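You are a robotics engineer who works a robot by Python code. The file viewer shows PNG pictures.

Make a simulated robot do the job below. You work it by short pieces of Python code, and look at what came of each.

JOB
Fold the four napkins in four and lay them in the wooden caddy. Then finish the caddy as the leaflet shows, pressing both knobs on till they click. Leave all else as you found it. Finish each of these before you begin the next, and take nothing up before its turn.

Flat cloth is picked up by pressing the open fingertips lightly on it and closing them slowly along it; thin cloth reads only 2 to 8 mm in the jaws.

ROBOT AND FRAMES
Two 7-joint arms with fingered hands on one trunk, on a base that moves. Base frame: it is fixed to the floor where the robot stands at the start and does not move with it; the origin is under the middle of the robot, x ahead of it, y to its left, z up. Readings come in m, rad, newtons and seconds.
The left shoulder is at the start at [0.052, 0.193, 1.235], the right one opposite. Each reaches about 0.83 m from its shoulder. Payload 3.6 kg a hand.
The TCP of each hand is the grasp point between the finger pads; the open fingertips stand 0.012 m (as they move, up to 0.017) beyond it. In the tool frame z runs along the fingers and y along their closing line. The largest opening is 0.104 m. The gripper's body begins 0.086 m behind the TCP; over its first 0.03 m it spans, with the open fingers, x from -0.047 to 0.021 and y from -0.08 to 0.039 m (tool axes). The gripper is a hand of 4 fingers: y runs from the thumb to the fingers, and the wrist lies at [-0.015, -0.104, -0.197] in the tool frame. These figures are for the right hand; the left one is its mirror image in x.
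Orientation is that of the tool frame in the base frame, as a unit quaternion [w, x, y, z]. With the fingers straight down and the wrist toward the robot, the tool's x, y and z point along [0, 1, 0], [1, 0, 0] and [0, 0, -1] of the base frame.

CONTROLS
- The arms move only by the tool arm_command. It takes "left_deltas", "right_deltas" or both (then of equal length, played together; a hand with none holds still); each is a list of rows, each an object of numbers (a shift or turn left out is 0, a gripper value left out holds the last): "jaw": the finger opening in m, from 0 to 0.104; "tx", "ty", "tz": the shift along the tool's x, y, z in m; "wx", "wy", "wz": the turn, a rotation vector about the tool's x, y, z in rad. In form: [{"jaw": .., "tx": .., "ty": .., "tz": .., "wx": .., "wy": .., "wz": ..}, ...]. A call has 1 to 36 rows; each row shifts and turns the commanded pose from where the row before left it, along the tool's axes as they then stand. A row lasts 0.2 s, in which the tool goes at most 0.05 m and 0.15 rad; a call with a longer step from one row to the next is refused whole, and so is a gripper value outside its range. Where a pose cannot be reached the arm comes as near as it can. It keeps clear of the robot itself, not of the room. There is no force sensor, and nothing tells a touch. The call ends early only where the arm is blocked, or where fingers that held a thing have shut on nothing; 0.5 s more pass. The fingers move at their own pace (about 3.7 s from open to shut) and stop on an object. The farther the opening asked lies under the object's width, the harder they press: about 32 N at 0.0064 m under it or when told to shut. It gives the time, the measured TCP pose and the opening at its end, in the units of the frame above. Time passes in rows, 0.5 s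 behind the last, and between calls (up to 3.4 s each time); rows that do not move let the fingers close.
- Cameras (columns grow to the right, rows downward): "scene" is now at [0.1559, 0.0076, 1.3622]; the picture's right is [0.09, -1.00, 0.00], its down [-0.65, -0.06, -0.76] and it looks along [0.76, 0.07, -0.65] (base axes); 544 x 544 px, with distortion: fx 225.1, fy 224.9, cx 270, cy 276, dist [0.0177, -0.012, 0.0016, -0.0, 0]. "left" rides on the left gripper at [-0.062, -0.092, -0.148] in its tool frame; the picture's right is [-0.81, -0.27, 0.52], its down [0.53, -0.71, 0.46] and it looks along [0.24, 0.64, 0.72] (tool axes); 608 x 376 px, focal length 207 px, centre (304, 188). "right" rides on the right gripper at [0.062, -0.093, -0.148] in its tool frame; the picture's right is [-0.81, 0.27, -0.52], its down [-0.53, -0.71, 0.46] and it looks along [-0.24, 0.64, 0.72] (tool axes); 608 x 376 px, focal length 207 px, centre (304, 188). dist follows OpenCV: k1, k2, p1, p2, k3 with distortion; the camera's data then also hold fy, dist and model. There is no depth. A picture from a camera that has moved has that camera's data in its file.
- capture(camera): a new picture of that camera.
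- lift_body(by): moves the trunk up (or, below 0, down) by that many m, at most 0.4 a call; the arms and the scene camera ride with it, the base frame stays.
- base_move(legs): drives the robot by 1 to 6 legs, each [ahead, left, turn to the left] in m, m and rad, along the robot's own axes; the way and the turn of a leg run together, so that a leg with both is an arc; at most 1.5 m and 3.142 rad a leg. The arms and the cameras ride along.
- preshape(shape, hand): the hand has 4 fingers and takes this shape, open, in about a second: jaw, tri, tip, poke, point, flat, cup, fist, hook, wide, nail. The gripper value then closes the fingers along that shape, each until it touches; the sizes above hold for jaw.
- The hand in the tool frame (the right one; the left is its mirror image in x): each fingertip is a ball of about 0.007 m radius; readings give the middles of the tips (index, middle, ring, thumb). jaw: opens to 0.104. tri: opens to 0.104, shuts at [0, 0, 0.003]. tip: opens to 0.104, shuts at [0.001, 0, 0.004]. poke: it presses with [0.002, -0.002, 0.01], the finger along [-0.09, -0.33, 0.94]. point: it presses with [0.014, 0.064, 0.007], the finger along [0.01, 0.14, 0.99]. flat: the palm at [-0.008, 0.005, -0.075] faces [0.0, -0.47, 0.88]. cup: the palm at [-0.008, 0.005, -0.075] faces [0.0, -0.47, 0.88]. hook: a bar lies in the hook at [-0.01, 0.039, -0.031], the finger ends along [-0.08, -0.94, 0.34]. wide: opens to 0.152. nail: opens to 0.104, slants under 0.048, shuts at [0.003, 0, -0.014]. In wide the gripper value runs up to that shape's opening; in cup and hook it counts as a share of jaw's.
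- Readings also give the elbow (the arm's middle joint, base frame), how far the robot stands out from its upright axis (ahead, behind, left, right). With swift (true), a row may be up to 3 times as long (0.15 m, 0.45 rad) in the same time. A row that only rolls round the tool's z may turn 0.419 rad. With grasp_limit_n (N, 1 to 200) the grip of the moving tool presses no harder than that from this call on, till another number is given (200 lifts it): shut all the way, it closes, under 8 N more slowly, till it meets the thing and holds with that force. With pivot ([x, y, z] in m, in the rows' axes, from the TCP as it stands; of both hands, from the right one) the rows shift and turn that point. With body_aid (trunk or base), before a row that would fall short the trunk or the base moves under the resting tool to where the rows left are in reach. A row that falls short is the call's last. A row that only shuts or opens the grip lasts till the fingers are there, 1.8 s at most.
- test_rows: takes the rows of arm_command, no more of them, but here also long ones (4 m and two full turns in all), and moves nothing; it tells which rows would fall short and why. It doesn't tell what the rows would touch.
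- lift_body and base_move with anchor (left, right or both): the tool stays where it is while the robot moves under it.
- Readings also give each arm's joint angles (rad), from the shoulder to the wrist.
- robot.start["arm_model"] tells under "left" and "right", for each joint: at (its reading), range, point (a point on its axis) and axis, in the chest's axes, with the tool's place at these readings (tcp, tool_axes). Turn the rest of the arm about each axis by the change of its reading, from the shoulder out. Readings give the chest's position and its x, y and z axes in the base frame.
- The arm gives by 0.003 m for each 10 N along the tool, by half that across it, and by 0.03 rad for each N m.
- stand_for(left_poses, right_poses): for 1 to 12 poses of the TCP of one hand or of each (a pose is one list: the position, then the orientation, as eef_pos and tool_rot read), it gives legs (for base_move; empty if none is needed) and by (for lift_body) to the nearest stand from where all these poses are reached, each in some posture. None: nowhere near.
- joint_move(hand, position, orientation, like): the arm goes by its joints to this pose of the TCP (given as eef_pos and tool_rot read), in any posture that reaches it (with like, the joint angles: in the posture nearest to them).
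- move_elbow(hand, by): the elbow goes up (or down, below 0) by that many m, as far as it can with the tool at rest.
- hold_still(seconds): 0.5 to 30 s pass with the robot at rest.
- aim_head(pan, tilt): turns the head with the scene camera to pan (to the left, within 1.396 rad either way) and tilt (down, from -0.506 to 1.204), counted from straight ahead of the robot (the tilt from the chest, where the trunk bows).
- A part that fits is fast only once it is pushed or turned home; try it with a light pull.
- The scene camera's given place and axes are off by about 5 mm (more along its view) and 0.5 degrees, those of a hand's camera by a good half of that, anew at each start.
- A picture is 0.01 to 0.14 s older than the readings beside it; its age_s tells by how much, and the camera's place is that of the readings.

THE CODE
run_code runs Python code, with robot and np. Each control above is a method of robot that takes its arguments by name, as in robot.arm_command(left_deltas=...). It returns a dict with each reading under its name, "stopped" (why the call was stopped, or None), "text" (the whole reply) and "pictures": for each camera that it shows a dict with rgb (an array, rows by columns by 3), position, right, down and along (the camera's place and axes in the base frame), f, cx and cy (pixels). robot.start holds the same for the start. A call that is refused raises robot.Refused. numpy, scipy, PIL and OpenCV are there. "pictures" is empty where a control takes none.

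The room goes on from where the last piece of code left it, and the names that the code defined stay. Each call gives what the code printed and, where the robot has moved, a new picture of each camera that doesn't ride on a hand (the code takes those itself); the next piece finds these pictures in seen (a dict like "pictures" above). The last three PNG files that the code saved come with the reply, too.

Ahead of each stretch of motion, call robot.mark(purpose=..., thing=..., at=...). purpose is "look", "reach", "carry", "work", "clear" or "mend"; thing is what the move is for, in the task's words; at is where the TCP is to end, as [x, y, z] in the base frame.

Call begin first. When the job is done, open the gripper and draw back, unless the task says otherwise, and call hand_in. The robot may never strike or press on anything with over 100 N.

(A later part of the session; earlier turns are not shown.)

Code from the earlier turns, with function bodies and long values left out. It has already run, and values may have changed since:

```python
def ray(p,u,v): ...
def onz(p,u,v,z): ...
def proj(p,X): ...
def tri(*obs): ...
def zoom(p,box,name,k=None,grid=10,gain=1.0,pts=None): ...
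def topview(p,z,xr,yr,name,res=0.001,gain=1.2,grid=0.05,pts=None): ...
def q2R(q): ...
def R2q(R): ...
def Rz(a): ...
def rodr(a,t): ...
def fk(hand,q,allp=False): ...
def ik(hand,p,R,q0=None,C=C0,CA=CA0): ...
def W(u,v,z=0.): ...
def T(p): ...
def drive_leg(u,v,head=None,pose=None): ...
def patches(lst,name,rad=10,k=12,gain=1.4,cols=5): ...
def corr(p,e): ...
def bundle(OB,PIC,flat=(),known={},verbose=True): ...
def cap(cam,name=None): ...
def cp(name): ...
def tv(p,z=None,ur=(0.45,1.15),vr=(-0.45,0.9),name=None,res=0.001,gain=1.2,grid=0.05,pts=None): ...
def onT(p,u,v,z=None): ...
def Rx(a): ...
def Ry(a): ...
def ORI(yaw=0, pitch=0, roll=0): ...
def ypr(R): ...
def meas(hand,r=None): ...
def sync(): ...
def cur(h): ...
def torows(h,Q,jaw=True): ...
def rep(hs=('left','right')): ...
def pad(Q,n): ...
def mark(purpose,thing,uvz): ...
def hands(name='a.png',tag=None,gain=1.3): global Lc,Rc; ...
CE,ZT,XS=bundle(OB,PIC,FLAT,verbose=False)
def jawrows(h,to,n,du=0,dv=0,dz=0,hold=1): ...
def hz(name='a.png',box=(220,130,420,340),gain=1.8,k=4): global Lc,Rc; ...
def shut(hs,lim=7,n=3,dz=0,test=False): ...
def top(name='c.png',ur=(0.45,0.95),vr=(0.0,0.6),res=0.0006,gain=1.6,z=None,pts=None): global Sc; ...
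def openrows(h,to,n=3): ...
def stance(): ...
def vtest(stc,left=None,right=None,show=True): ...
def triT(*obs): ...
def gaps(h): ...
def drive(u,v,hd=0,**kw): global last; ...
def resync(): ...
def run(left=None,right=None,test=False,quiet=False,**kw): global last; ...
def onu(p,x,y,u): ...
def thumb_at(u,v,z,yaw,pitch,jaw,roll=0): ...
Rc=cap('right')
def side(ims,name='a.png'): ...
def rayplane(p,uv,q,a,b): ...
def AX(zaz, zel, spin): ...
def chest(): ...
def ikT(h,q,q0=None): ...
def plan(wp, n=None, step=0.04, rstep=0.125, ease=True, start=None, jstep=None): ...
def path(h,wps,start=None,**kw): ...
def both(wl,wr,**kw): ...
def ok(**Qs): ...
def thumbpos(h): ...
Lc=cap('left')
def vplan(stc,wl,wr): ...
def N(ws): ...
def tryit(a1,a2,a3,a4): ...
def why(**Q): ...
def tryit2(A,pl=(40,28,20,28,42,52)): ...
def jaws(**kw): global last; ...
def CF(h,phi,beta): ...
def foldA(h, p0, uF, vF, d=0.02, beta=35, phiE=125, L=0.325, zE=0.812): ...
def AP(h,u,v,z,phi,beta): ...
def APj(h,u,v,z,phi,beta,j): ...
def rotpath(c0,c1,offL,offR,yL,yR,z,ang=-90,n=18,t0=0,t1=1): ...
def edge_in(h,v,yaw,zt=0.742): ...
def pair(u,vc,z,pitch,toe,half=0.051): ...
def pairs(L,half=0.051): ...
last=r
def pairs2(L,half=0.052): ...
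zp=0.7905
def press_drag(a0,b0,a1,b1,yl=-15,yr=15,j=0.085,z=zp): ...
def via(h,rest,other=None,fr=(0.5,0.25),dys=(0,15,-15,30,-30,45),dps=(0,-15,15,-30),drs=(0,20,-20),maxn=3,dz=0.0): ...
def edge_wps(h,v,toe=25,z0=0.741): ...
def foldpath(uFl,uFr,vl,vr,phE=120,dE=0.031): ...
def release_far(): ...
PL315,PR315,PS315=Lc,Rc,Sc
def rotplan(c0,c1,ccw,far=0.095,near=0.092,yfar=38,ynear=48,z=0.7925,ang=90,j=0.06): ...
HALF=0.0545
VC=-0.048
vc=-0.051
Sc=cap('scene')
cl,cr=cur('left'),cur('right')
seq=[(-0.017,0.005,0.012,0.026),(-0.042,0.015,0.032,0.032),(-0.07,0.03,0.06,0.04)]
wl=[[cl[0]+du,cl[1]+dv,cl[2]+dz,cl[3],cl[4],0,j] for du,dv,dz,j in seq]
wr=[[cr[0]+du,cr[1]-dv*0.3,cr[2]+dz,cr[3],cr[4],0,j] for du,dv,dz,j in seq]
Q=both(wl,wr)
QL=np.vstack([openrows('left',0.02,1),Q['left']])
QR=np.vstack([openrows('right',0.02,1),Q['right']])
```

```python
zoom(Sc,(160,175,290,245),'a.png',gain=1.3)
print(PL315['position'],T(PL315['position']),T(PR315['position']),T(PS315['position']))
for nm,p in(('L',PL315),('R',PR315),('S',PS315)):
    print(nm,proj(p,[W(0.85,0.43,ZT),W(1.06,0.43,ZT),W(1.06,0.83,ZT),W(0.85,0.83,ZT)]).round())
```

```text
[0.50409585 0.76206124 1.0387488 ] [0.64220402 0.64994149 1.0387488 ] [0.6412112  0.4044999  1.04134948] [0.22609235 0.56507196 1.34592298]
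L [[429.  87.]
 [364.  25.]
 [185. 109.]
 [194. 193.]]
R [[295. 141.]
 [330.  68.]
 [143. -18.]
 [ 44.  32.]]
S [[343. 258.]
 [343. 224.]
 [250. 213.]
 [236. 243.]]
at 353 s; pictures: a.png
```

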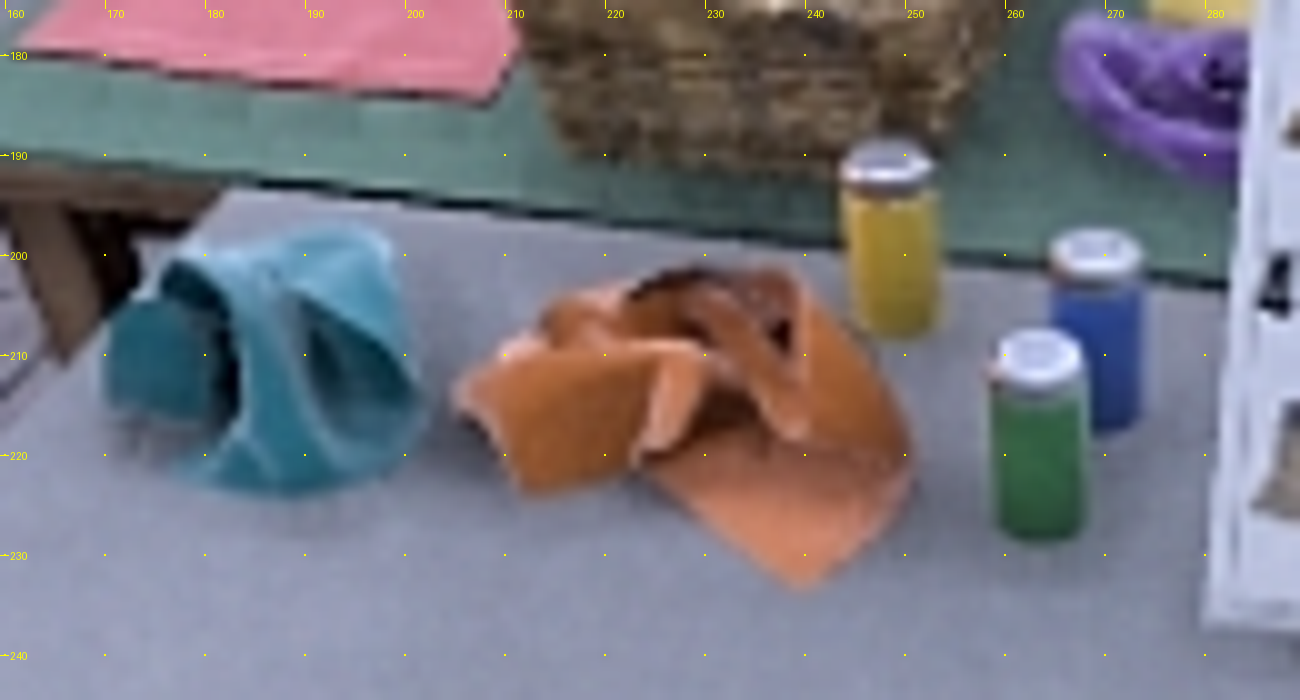

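```python
zoom(PL315,(170,10,450,200),'a.png',gain=1.3)
zoom(PR315,(40,0,340,160),'b.png',gain=1.3)
zoom(PS315,(230,190,360,270),'c.png',gain=1.3)
```

```text
at 353 s; pictures: a.png, b.png, c.png
```

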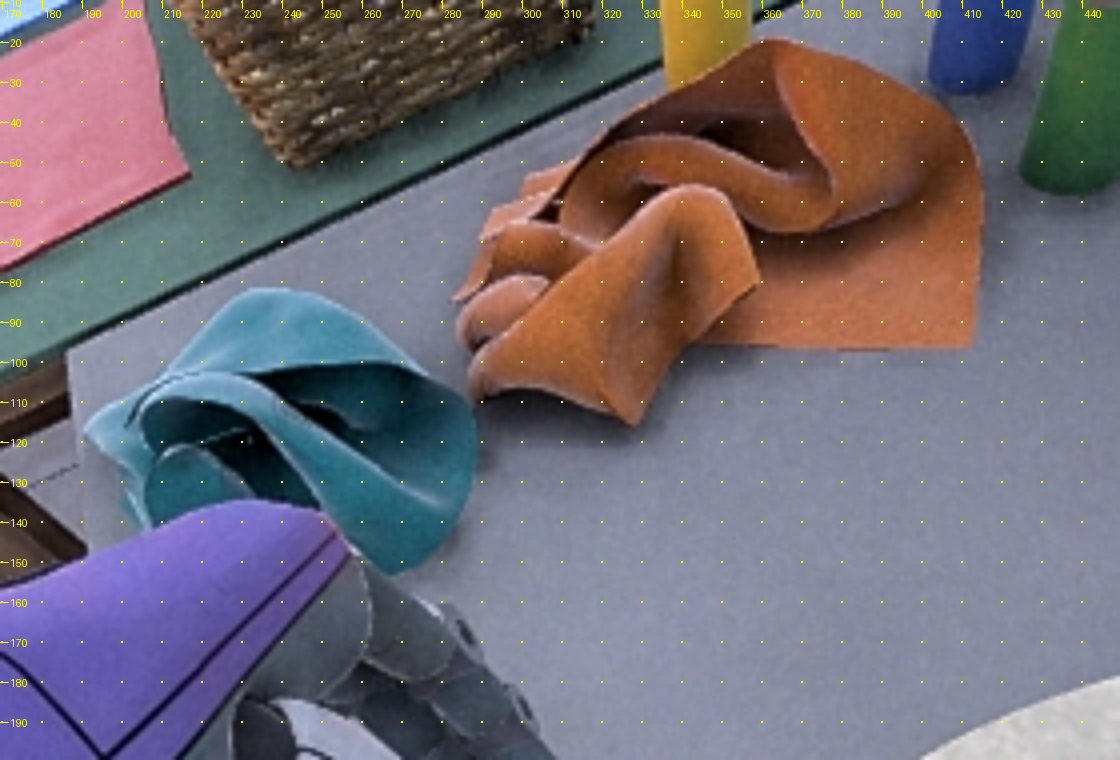

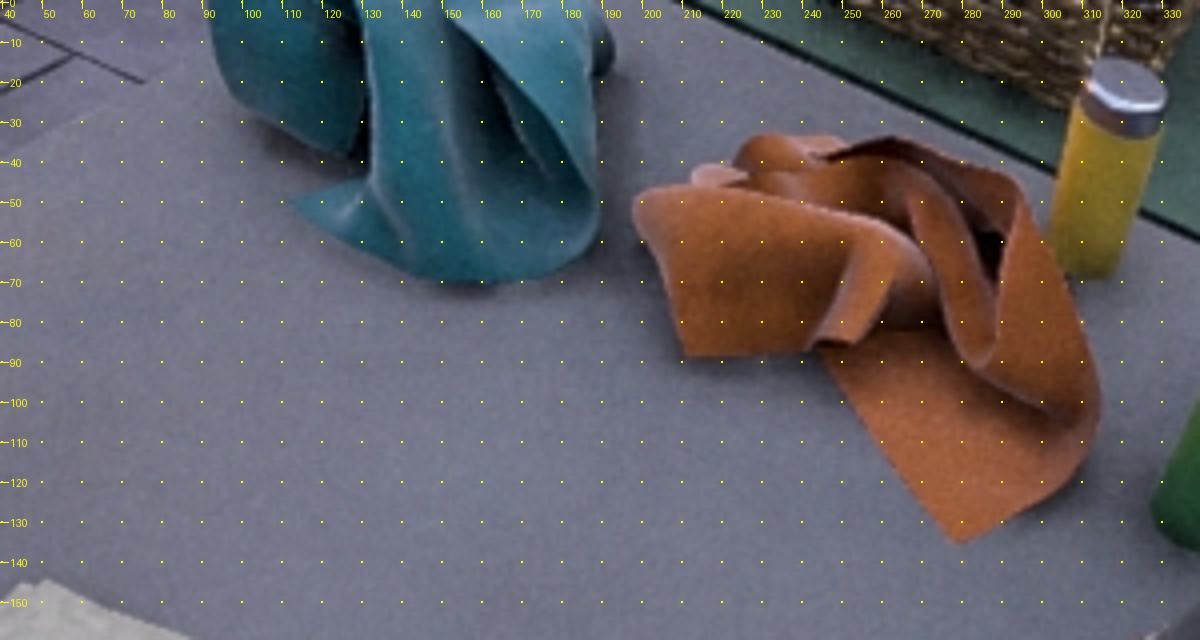

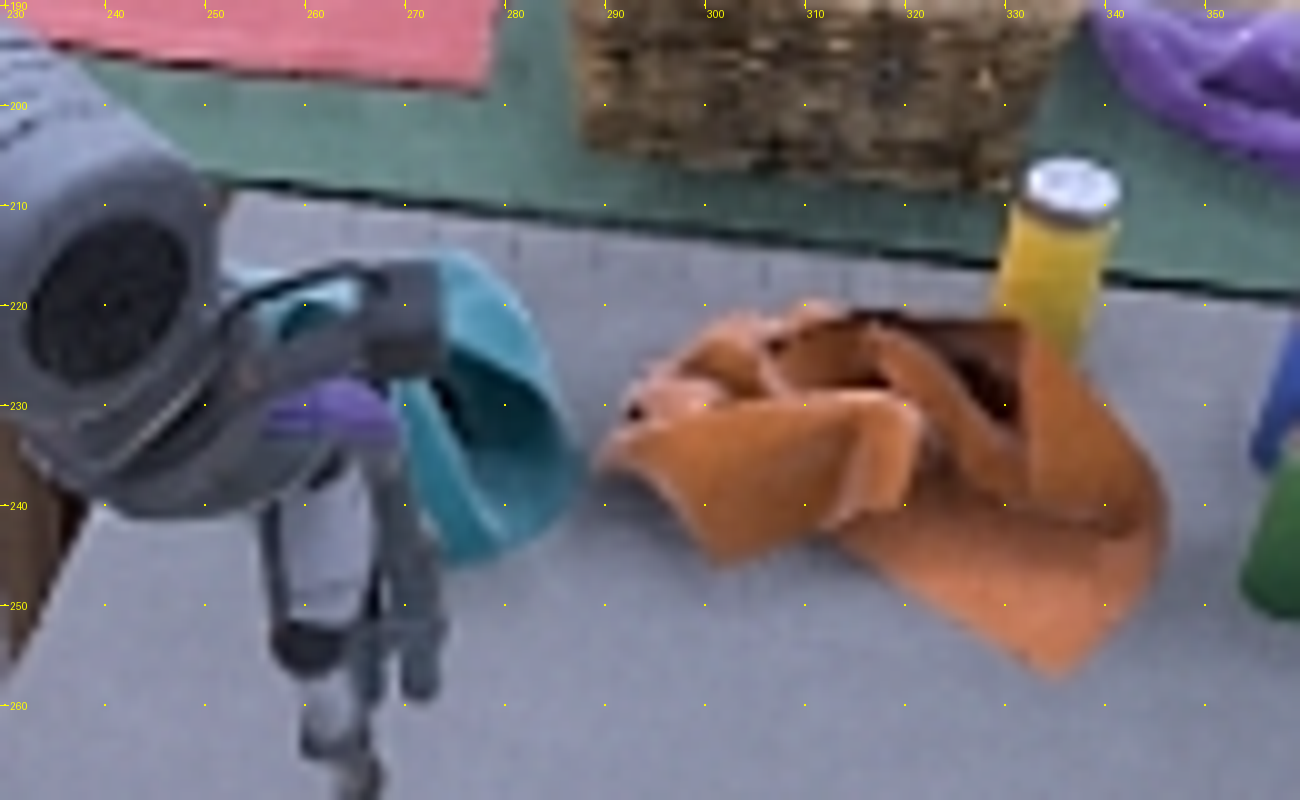

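```python
print('A',triT((PL315,412,96.5),(PR315,279,135),(PS315,335.5,257.5)))
print('B',triT((PL315,328,115.5),(PR315,211,88),(PS315,301.5,246)))
print('curlB',triT((PL315,287,103),(PR315,198,52),(PS315,289,235.5)))
print('BC bend',triT((PL315,358,80),(PR315,253,85)))
print('top right',triT((PL315,362,20),(PR315,293,45),(PS315,331.5,222)))
print(stance(), zp)
```

```text
A (array([0.8504, 0.4564, 0.7794]), [0.0002, 0.0008, 0.0008])
B (array([0.8767, 0.5834, 0.7881]), [0.0008, 0.0009, 0.001])
curlB (array([0.9297, 0.6361, 0.7938]), [0.004, 0.0006, 0.0046])
BC bend (array([0.8972, 0.5229, 0.8089]), [0.0006, 0.0006])
top right (array([0.957 , 0.4876, 0.8539]), [0.0, 0.0004, 0.0004])
[ 0.01458773  0.15694792 -0.05729578] 0.7905
at 353 s; pictures: none, as the robot has not moved
```

```python
stc=(0.235,0.50,0)
wl=[thumb_at(0.87,0.585,0.86,-25,40,0.07)[:6],thumb_at(0.888,0.580,0.80,-25,40,0.07)[:6],thumb_at(0.888,0.580,0.7865,-25,40,0.07)[:6]]
wr=[[0.86,0.455,0.86,20,5,0],[0.881,0.460,0.80,20,0,0],[0.881,0.460,0.7905,20,0,0]]
wl+= [wl[-1]]*2; wr+=[[0.78,0.455,0.7905,20,0,0],[0.69,0.42,0.7905,20,0,0]]
s=stance()
def rel(w,stc): 
    w=list(w); w[0]+=s[0]-stc[0]; w[1]+=s[1]-stc[1]; return w
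preL=rel(thumb_at(0.84,0.60,0.92,-25,40,0.07),stc); preR=rel([0.83,0.44,0.93,20,12,0,0.02],stc)
print(np.round(preL,3),np.round(preR,3))
Q=both([[0.50,0.10,0.96,-26,45,0,0.055],preL],[[0.51,-0.05,0.96,18,35,0,0.03],preR])
print(len(Q['left']),ok(**Q))
vtest(stc,left=[np.array(preL)+np.r_[stc[0]-s[0],stc[1]-s[1],0,0,0,0,0]]+[w+[0] for w in wl],right=[np.array(preR)+np.r_[stc[0]-s[0],stc[1]-s[1],0,0,0,0,0]]+[w+[0] for w in wr])
```

```text
[  0.647   0.244   0.949 -25.     40.      0.      0.07 ] [ 0.61   0.097  0.93  20.    12.     0.     0.02 ]
9 True
every row is in reach
at 353 s; pictures: scene
```

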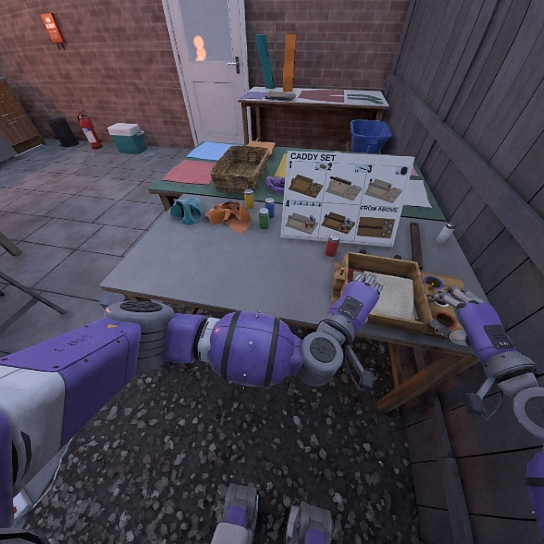

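```python
mark('reach','orange napkin',(0.83,0.44,0.93))
run(**Q)
print(T(last['right_elbow']))
drive(0.235,0.50,0)
last=robot.aim_head(pan=0.0,tilt=0.85)
print(np.round(cur('left'),3),np.round(cur('right'),3))
hands();top(ur=(0.7,1.1),vr=(0.3,0.85))
```

```text
t 354.9
left at [0.6477 0.2438 0.9496] [-24.8  40.   -0.2] w 0.068 | err mm [ 0.5 -0.3  0.1] tips [[0.0413, 0.0036], [0.0426, 0.0037], [0.0436, 0.0], [-0.0427, 0.0031]]
right at [0.6095 0.0965 0.9304] [19.9 11.7 -0.2] w 0.0184 | err mm [-0.1 -0.4  0.4] tips [[0.0169, 0.0042], [0.0175, 0.004], [0.0181, 0.0003], [-0.0178, 0.0028]]
[ 0.24830278 -0.08981497  0.982     ]
stopped None stance [0.23  0.493 0.344] t 358.5
[  0.865   0.581   0.949 -24.41   39.984  -0.197   0.07 ] [ 8.2800e-01  4.3400e-01  9.3000e-01  2.0186e+01  1.1878e+01 -4.5000e-02
  2.0000e-02]
at 360 s; pictures: scene, a.png, c.png
```

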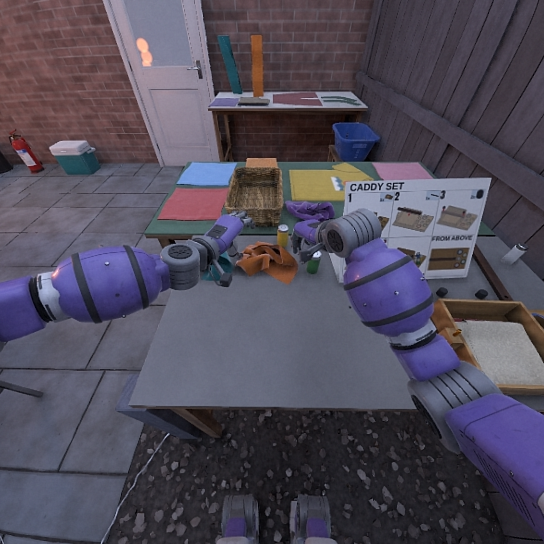

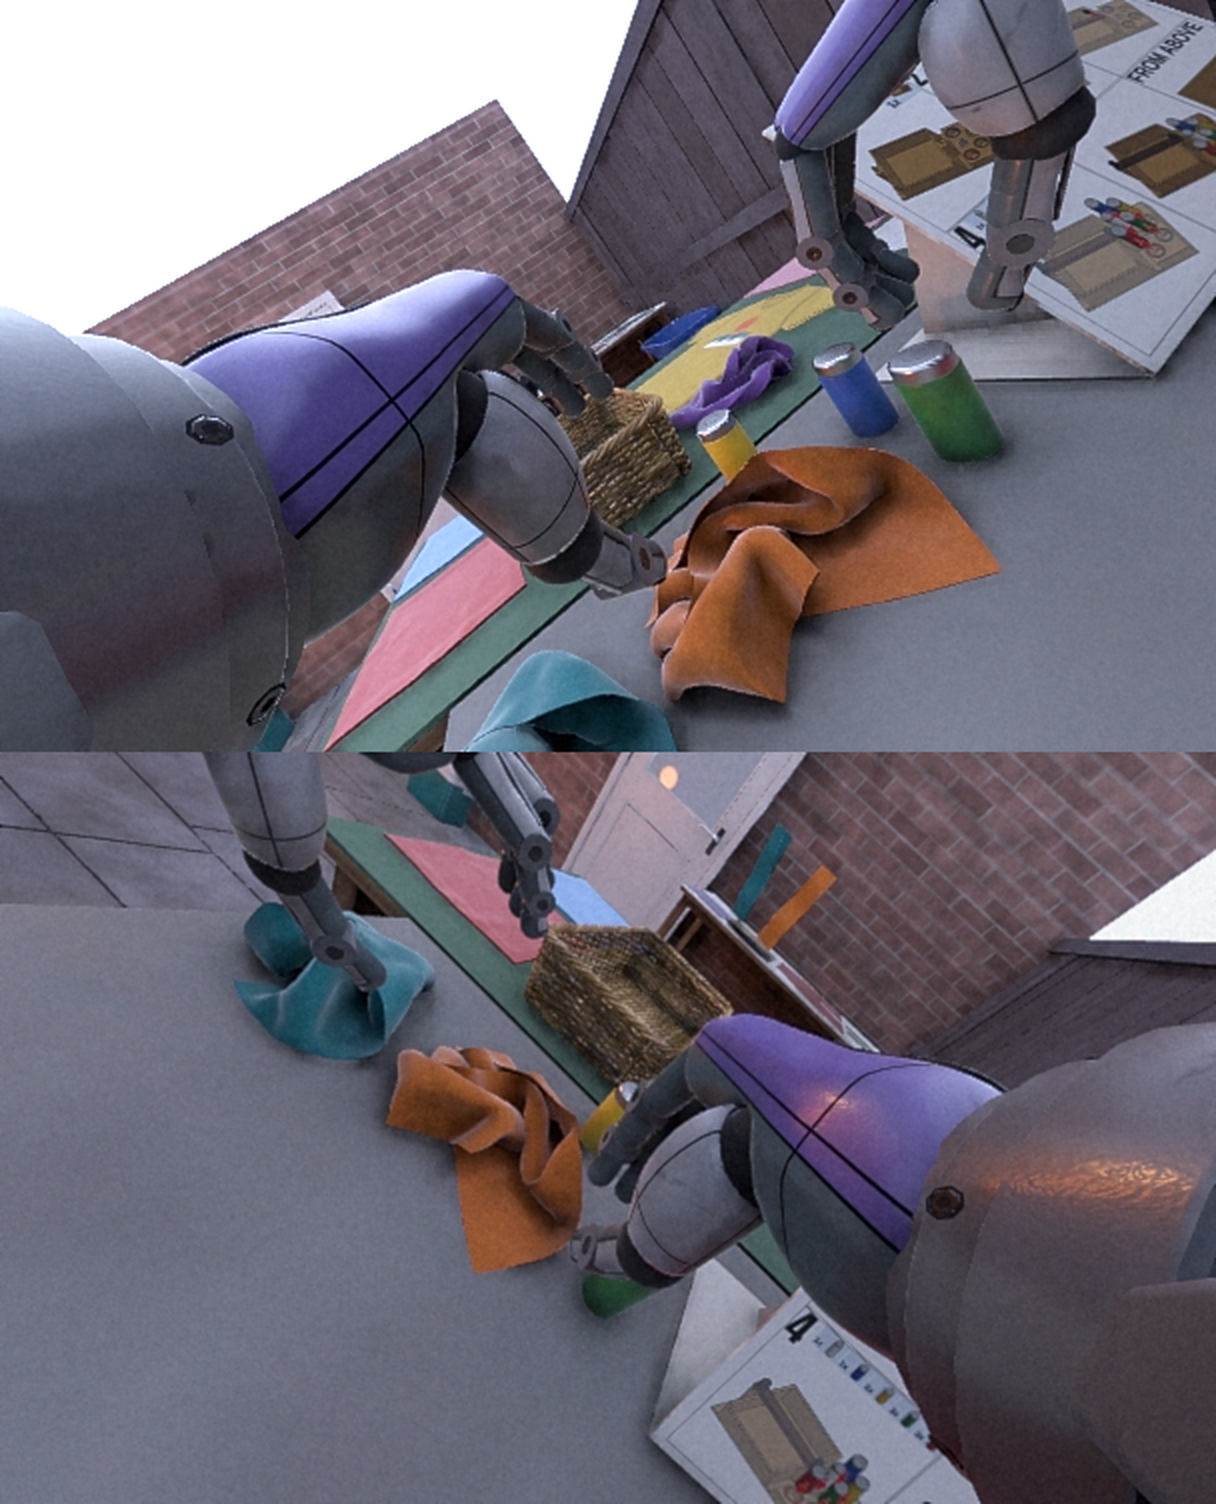

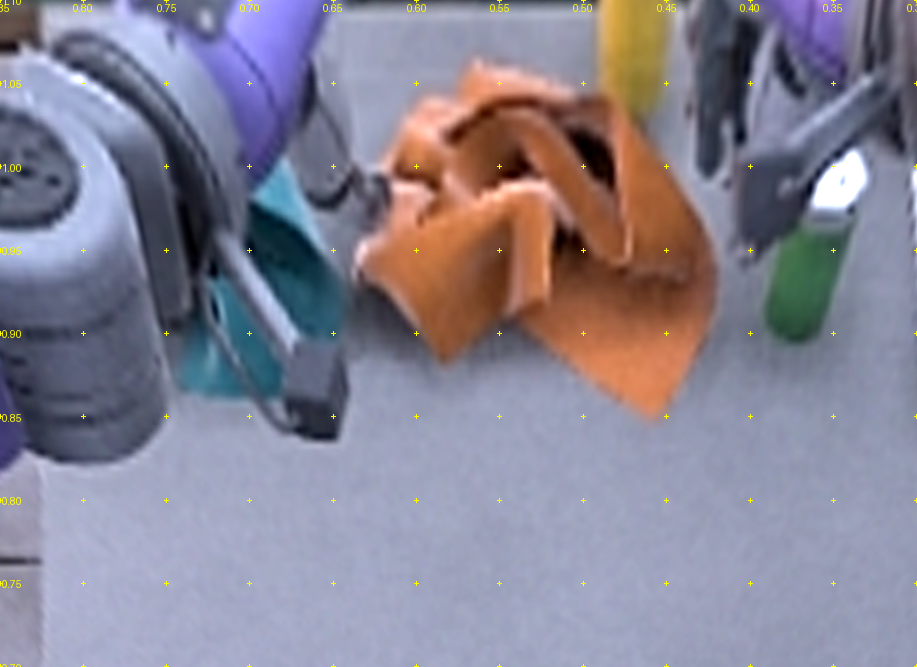

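```python
PL360,PR360,PS360=Lc,Rc,Sc
zoom(Lc,(310,200,520,370),'a.png',gain=1.4)
zoom(Rc,(105,60,310,275),'b.png',gain=1.5)
print('A',triT((Lc,500,286),(Rc,237.5,261)))
print('B',triT((Lc,392,351.5),(Rc,194,187)))
```

```text
A (array([0.8515, 0.4549, 0.7744]), [0.0007, 0.0007])
B (array([0.8795, 0.5829, 0.7801]), [0.0005, 0.0005])
at 360 s; pictures: a.png, b.png
```

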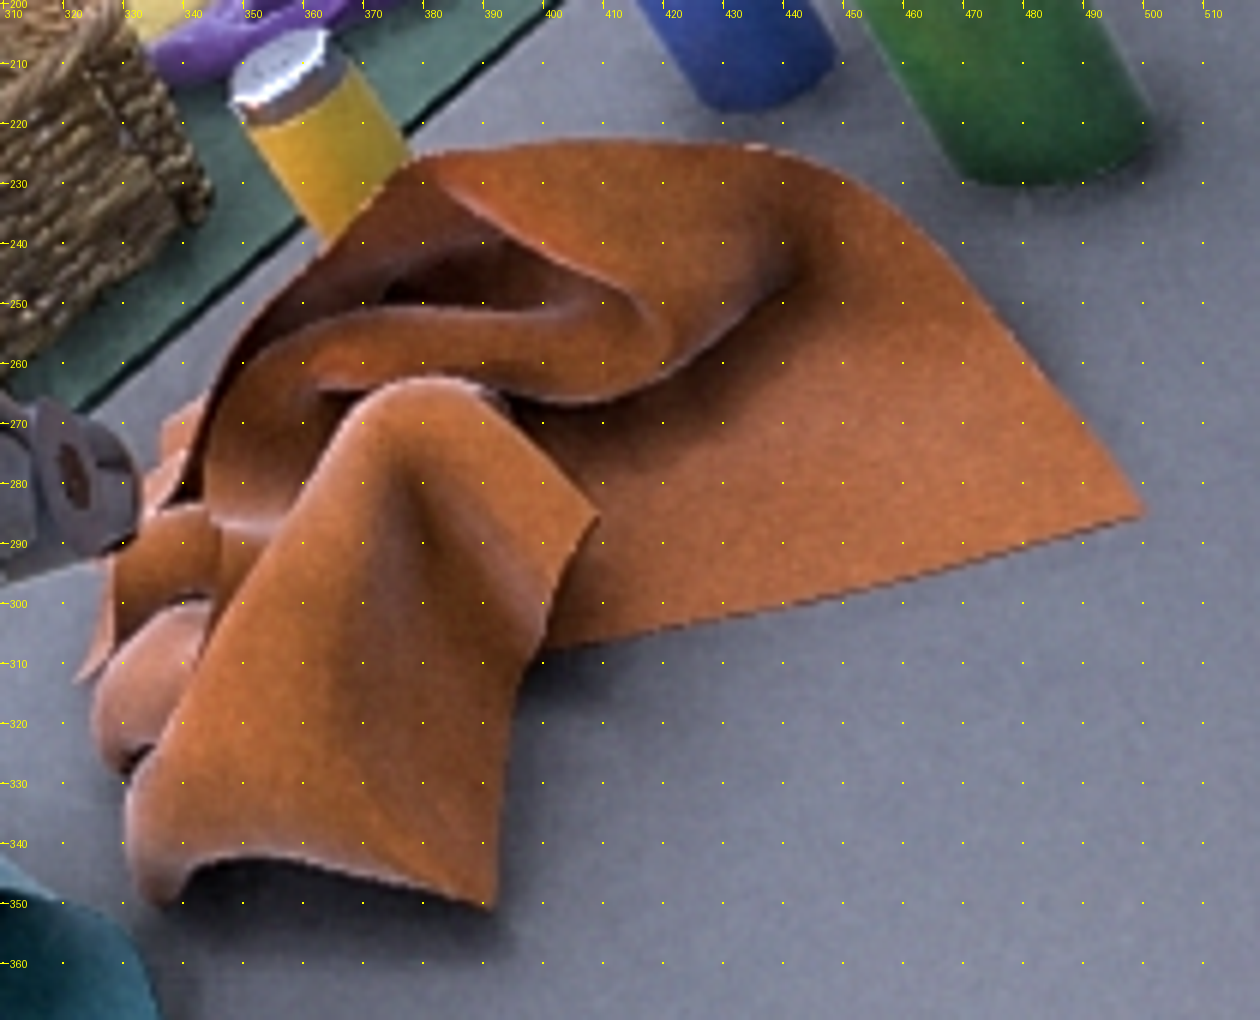

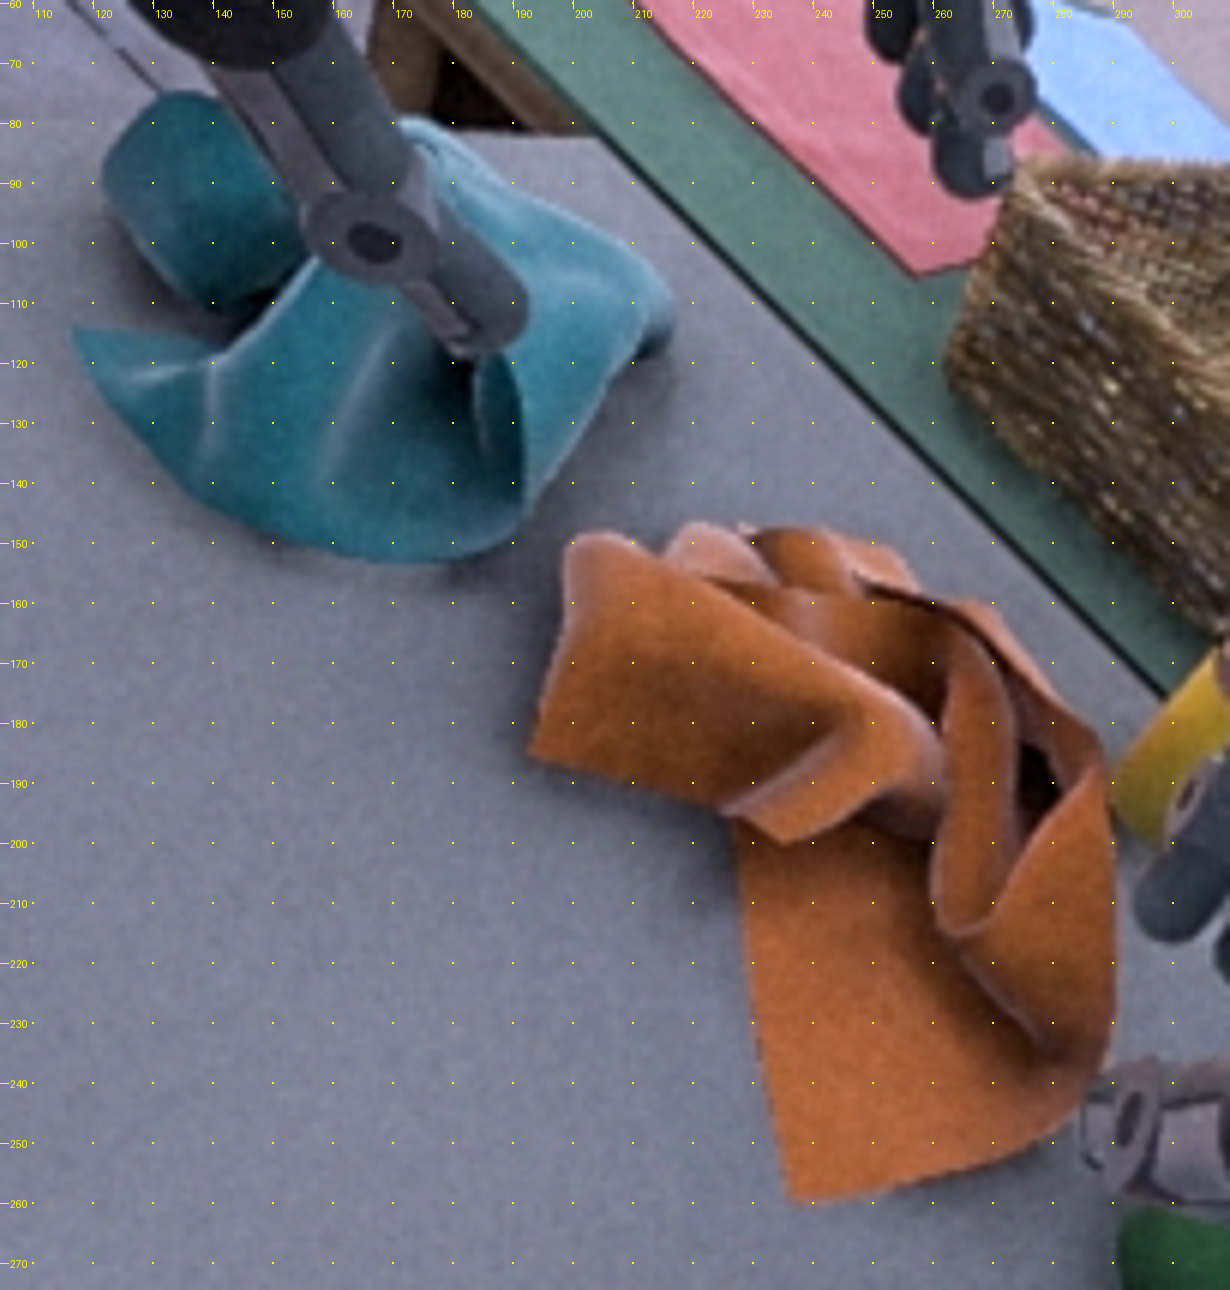

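```python
wl=[thumb_at(0.884,0.581,0.83,-25,40,0.07),thumb_at(0.890,0.580,0.798,-25,40,0.07),thumb_at(0.890,0.580,0.7865,-25,40,0.07)]
wr=[[0.872,0.457,0.835,20,3,0,0.02],[0.881,0.460,0.80,20,0,0,0.02],[0.881,0.460,0.7905,20,0,0,0.02]]
mark('reach','orange napkin',wr[-1])
run(**both(wl,wr,step=0.03))
wr=[[0.80,0.460,0.7905,20,0,0,0.02],[0.72,0.44,0.7905,22,0,0,0.02]]
mark('work','orange napkin',wr[-1])
run(right=path('right',wr,step=0.022))
hands();top(ur=(0.6,1.1),vr=(0.3,0.85))
```

```text
t 361.5
left at [0.9171 0.5673 0.8172] [-25.2  40.   -0.3] w 0.0655 | err mm [-0.5  0.2  1.2] tips [[0.0413, 0.0036], [0.0426, 0.0037], [0.0436, 0.0], [-0.0389, 0.0034]]
right at [0.8812 0.4611 0.7925] [20.2  0.  -0.3] w 0.0194 | err mm [0.2 1.1 2. ] tips [[0.0169, 0.0042], [0.0175, 0.004], [0.0181, 0.0003], [-0.0178, 0.0028]]
t 363.9
right at [0.7215 0.4415 0.793 ] [22.   0.2 -0.1] w 0.0205 | err mm [1.5 1.5 2.5] tips [[0.0169, 0.0042], [0.0194, 0.0044], [0.0181, 0.0003], [-0.0187, 0.0033]]
at 364 s; pictures: scene, a.png, c.png
```

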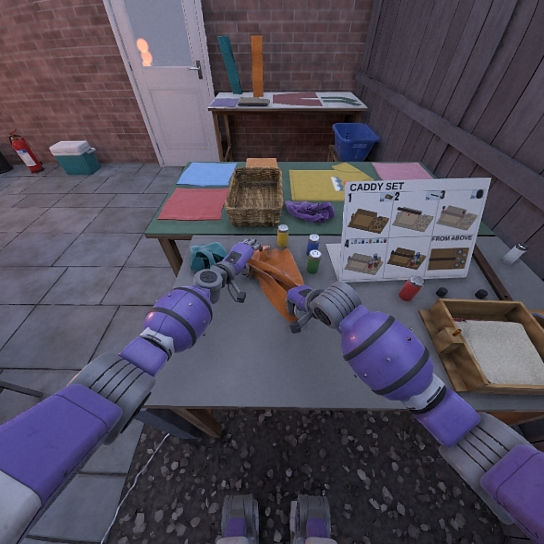

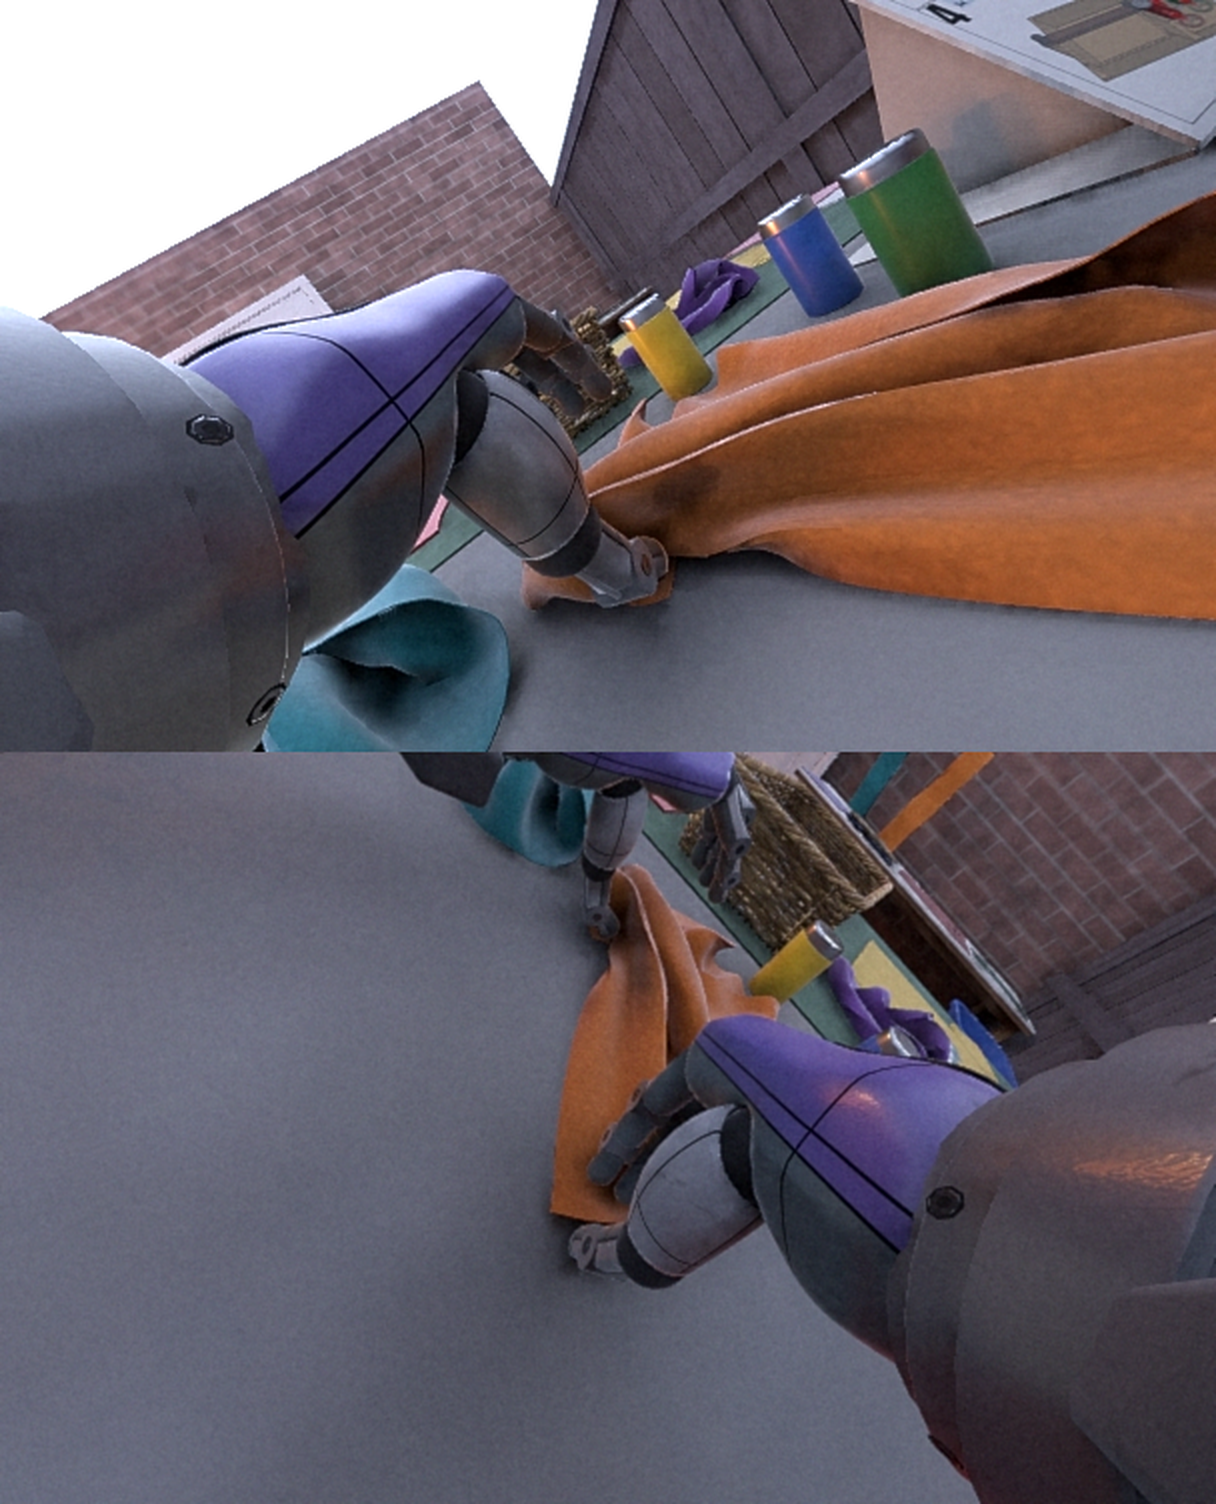

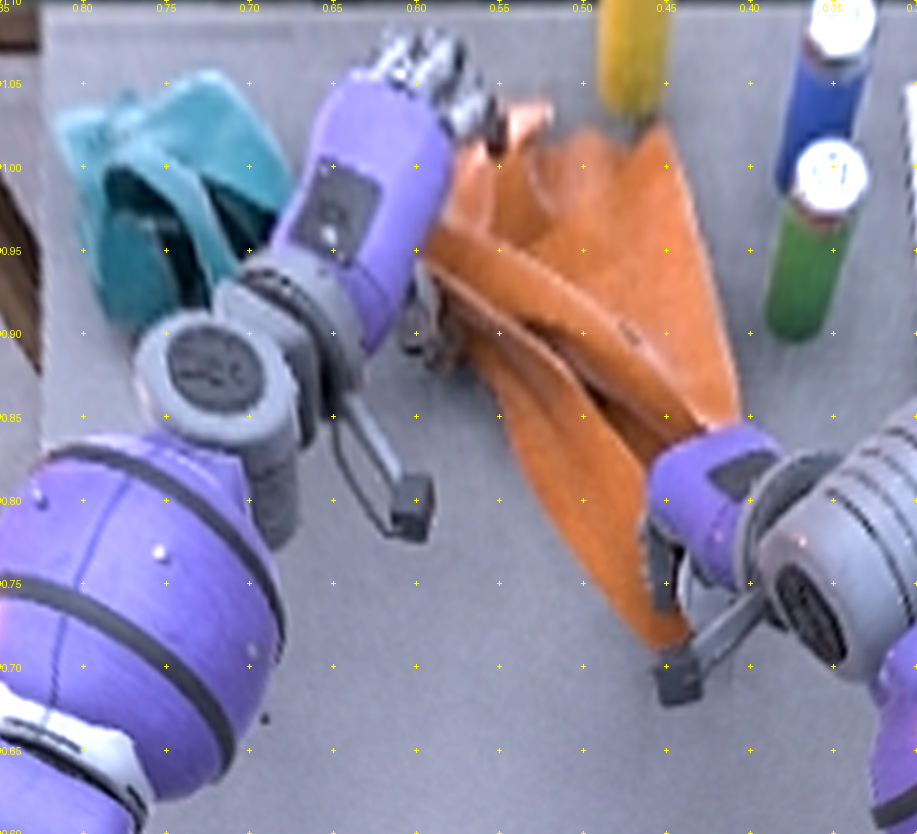

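```python
zoom(Lc,(240,160,480,320),'a.png',gain=1.6)
zoom(Rc,(250,40,410,260),'b.png',gain=1.7)
zoom(Sc,(225,225,325,335),'c.png',gain=1.4)
```

```text
at 364 s; pictures: a.png, b.png, c.png
```

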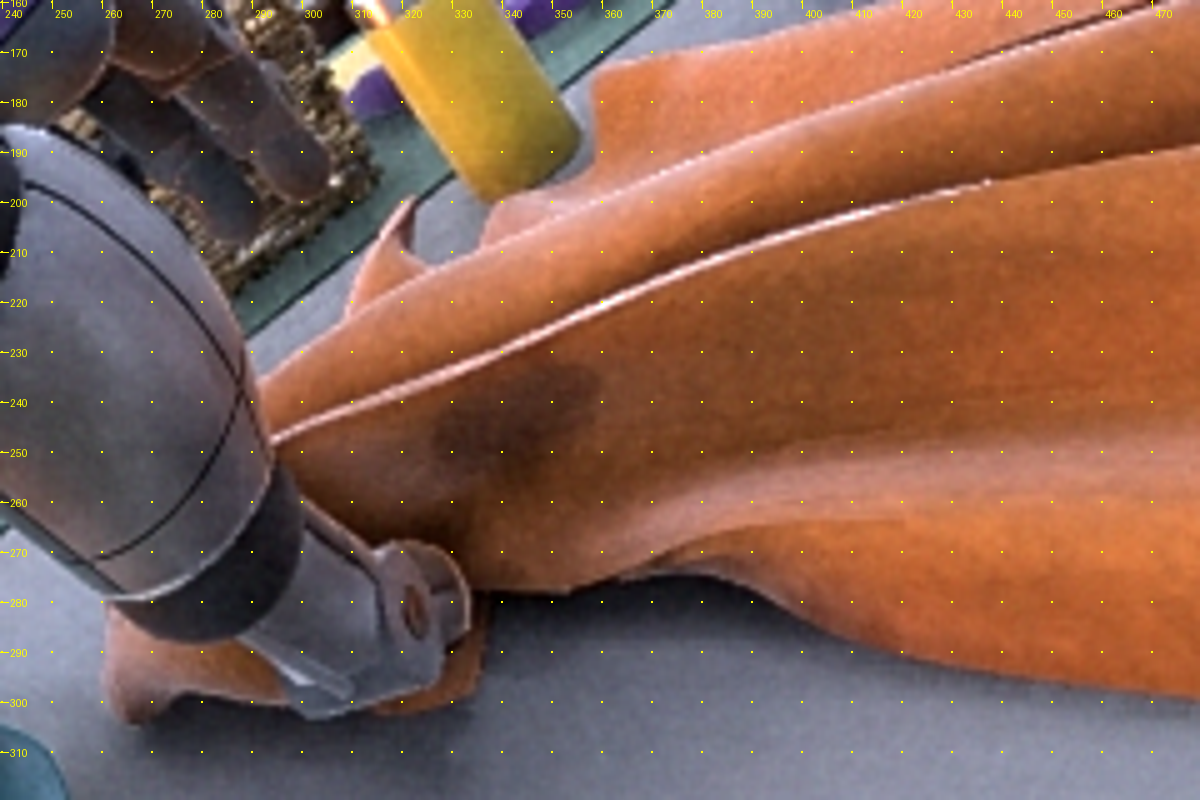

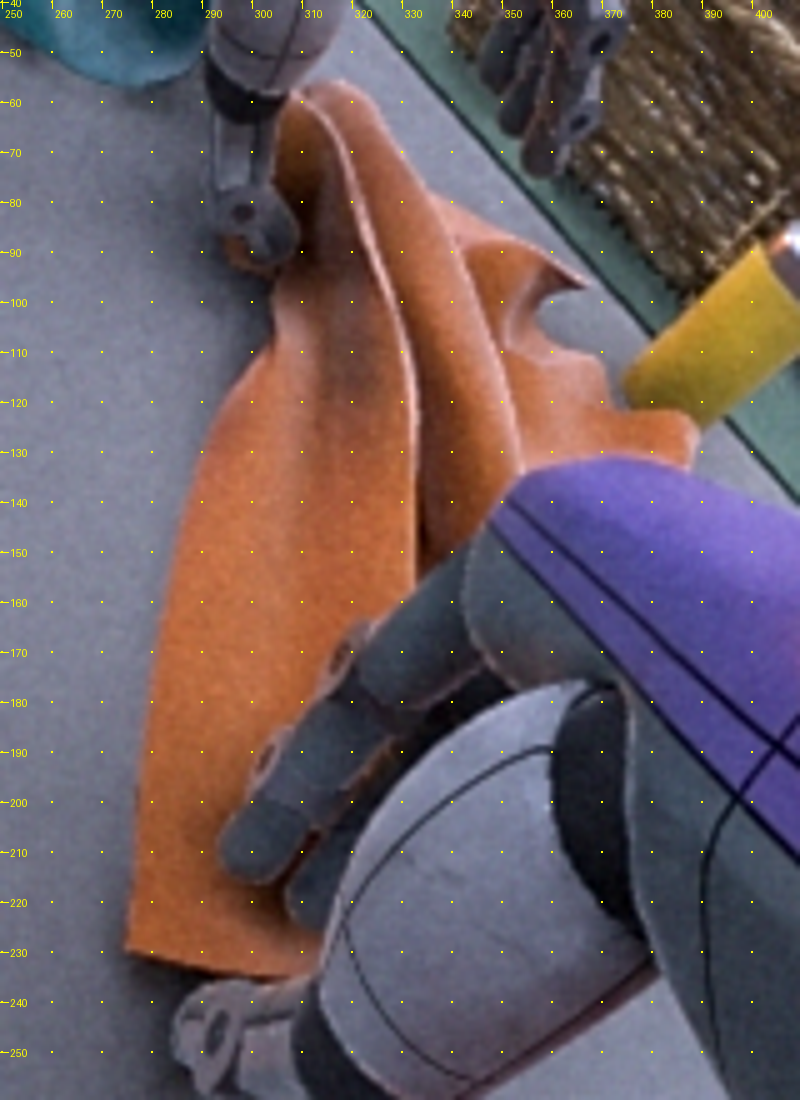

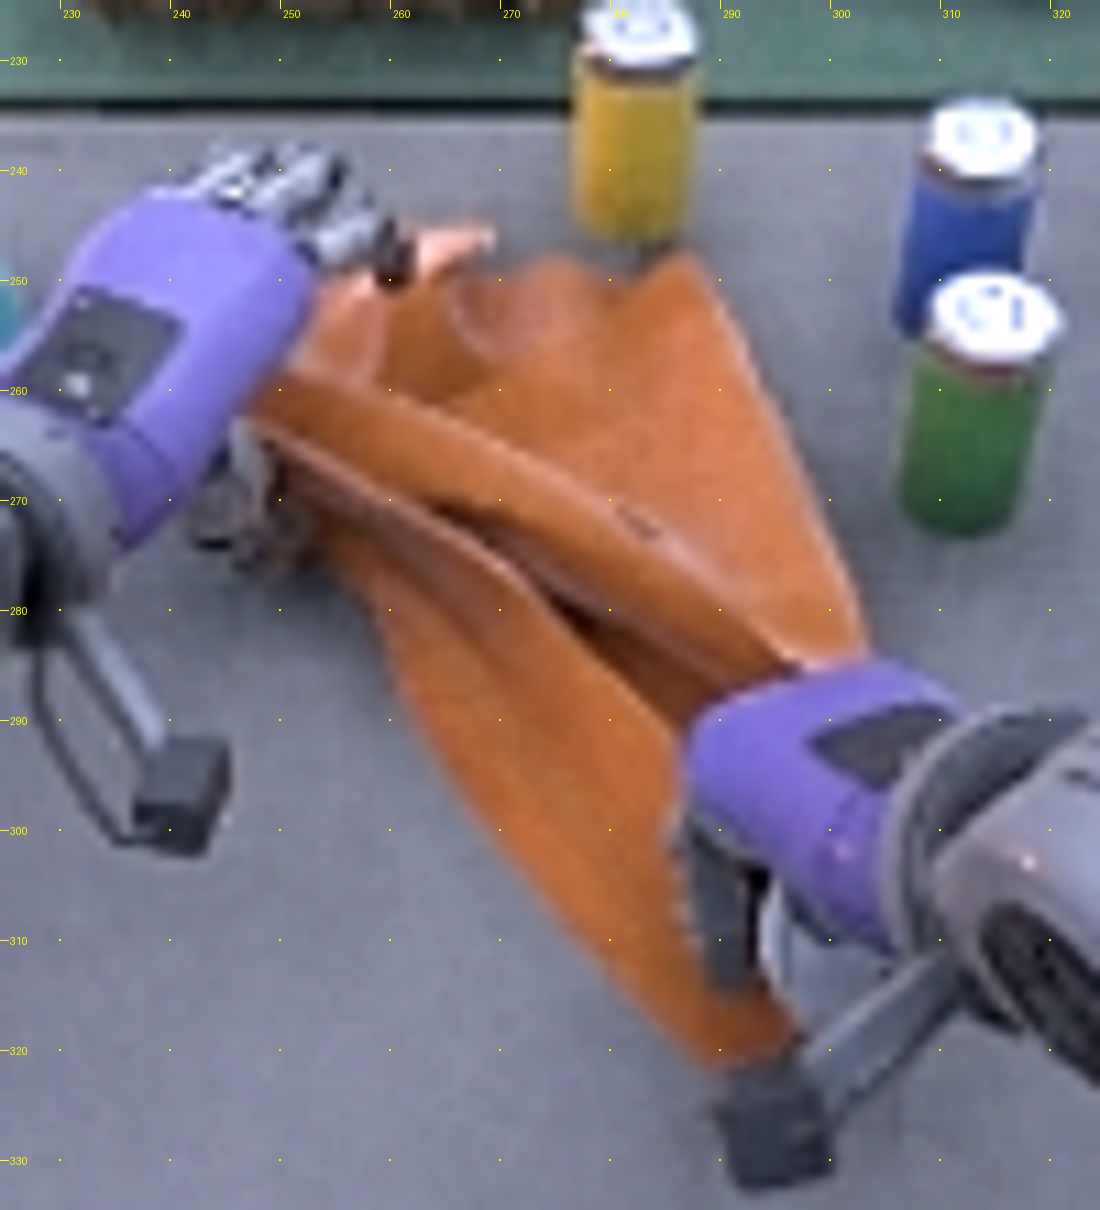

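```python
wl=[thumb_at(0.81,0.595,0.7865,-25,38,0.07),thumb_at(0.73,0.645,0.7865,-25,35,0.07)]
mark('work','orange napkin',wl[-1])
run(left=path('left',wl,step=0.022))
hands();top(ur=(0.6,1.1),vr=(0.3,0.85))
```

```text
t 366.9
left at [0.7619 0.6304 0.8163] [-25.4  35.3   0.3] w 0.072 | err mm [ 2.  -0.7  3.1] tips [[0.0413, 0.0036], [0.0426, 0.0037], [0.0436, 0.0], [-0.0459, -0.0005]]
at 367 s; pictures: scene, a.png, c.png
```

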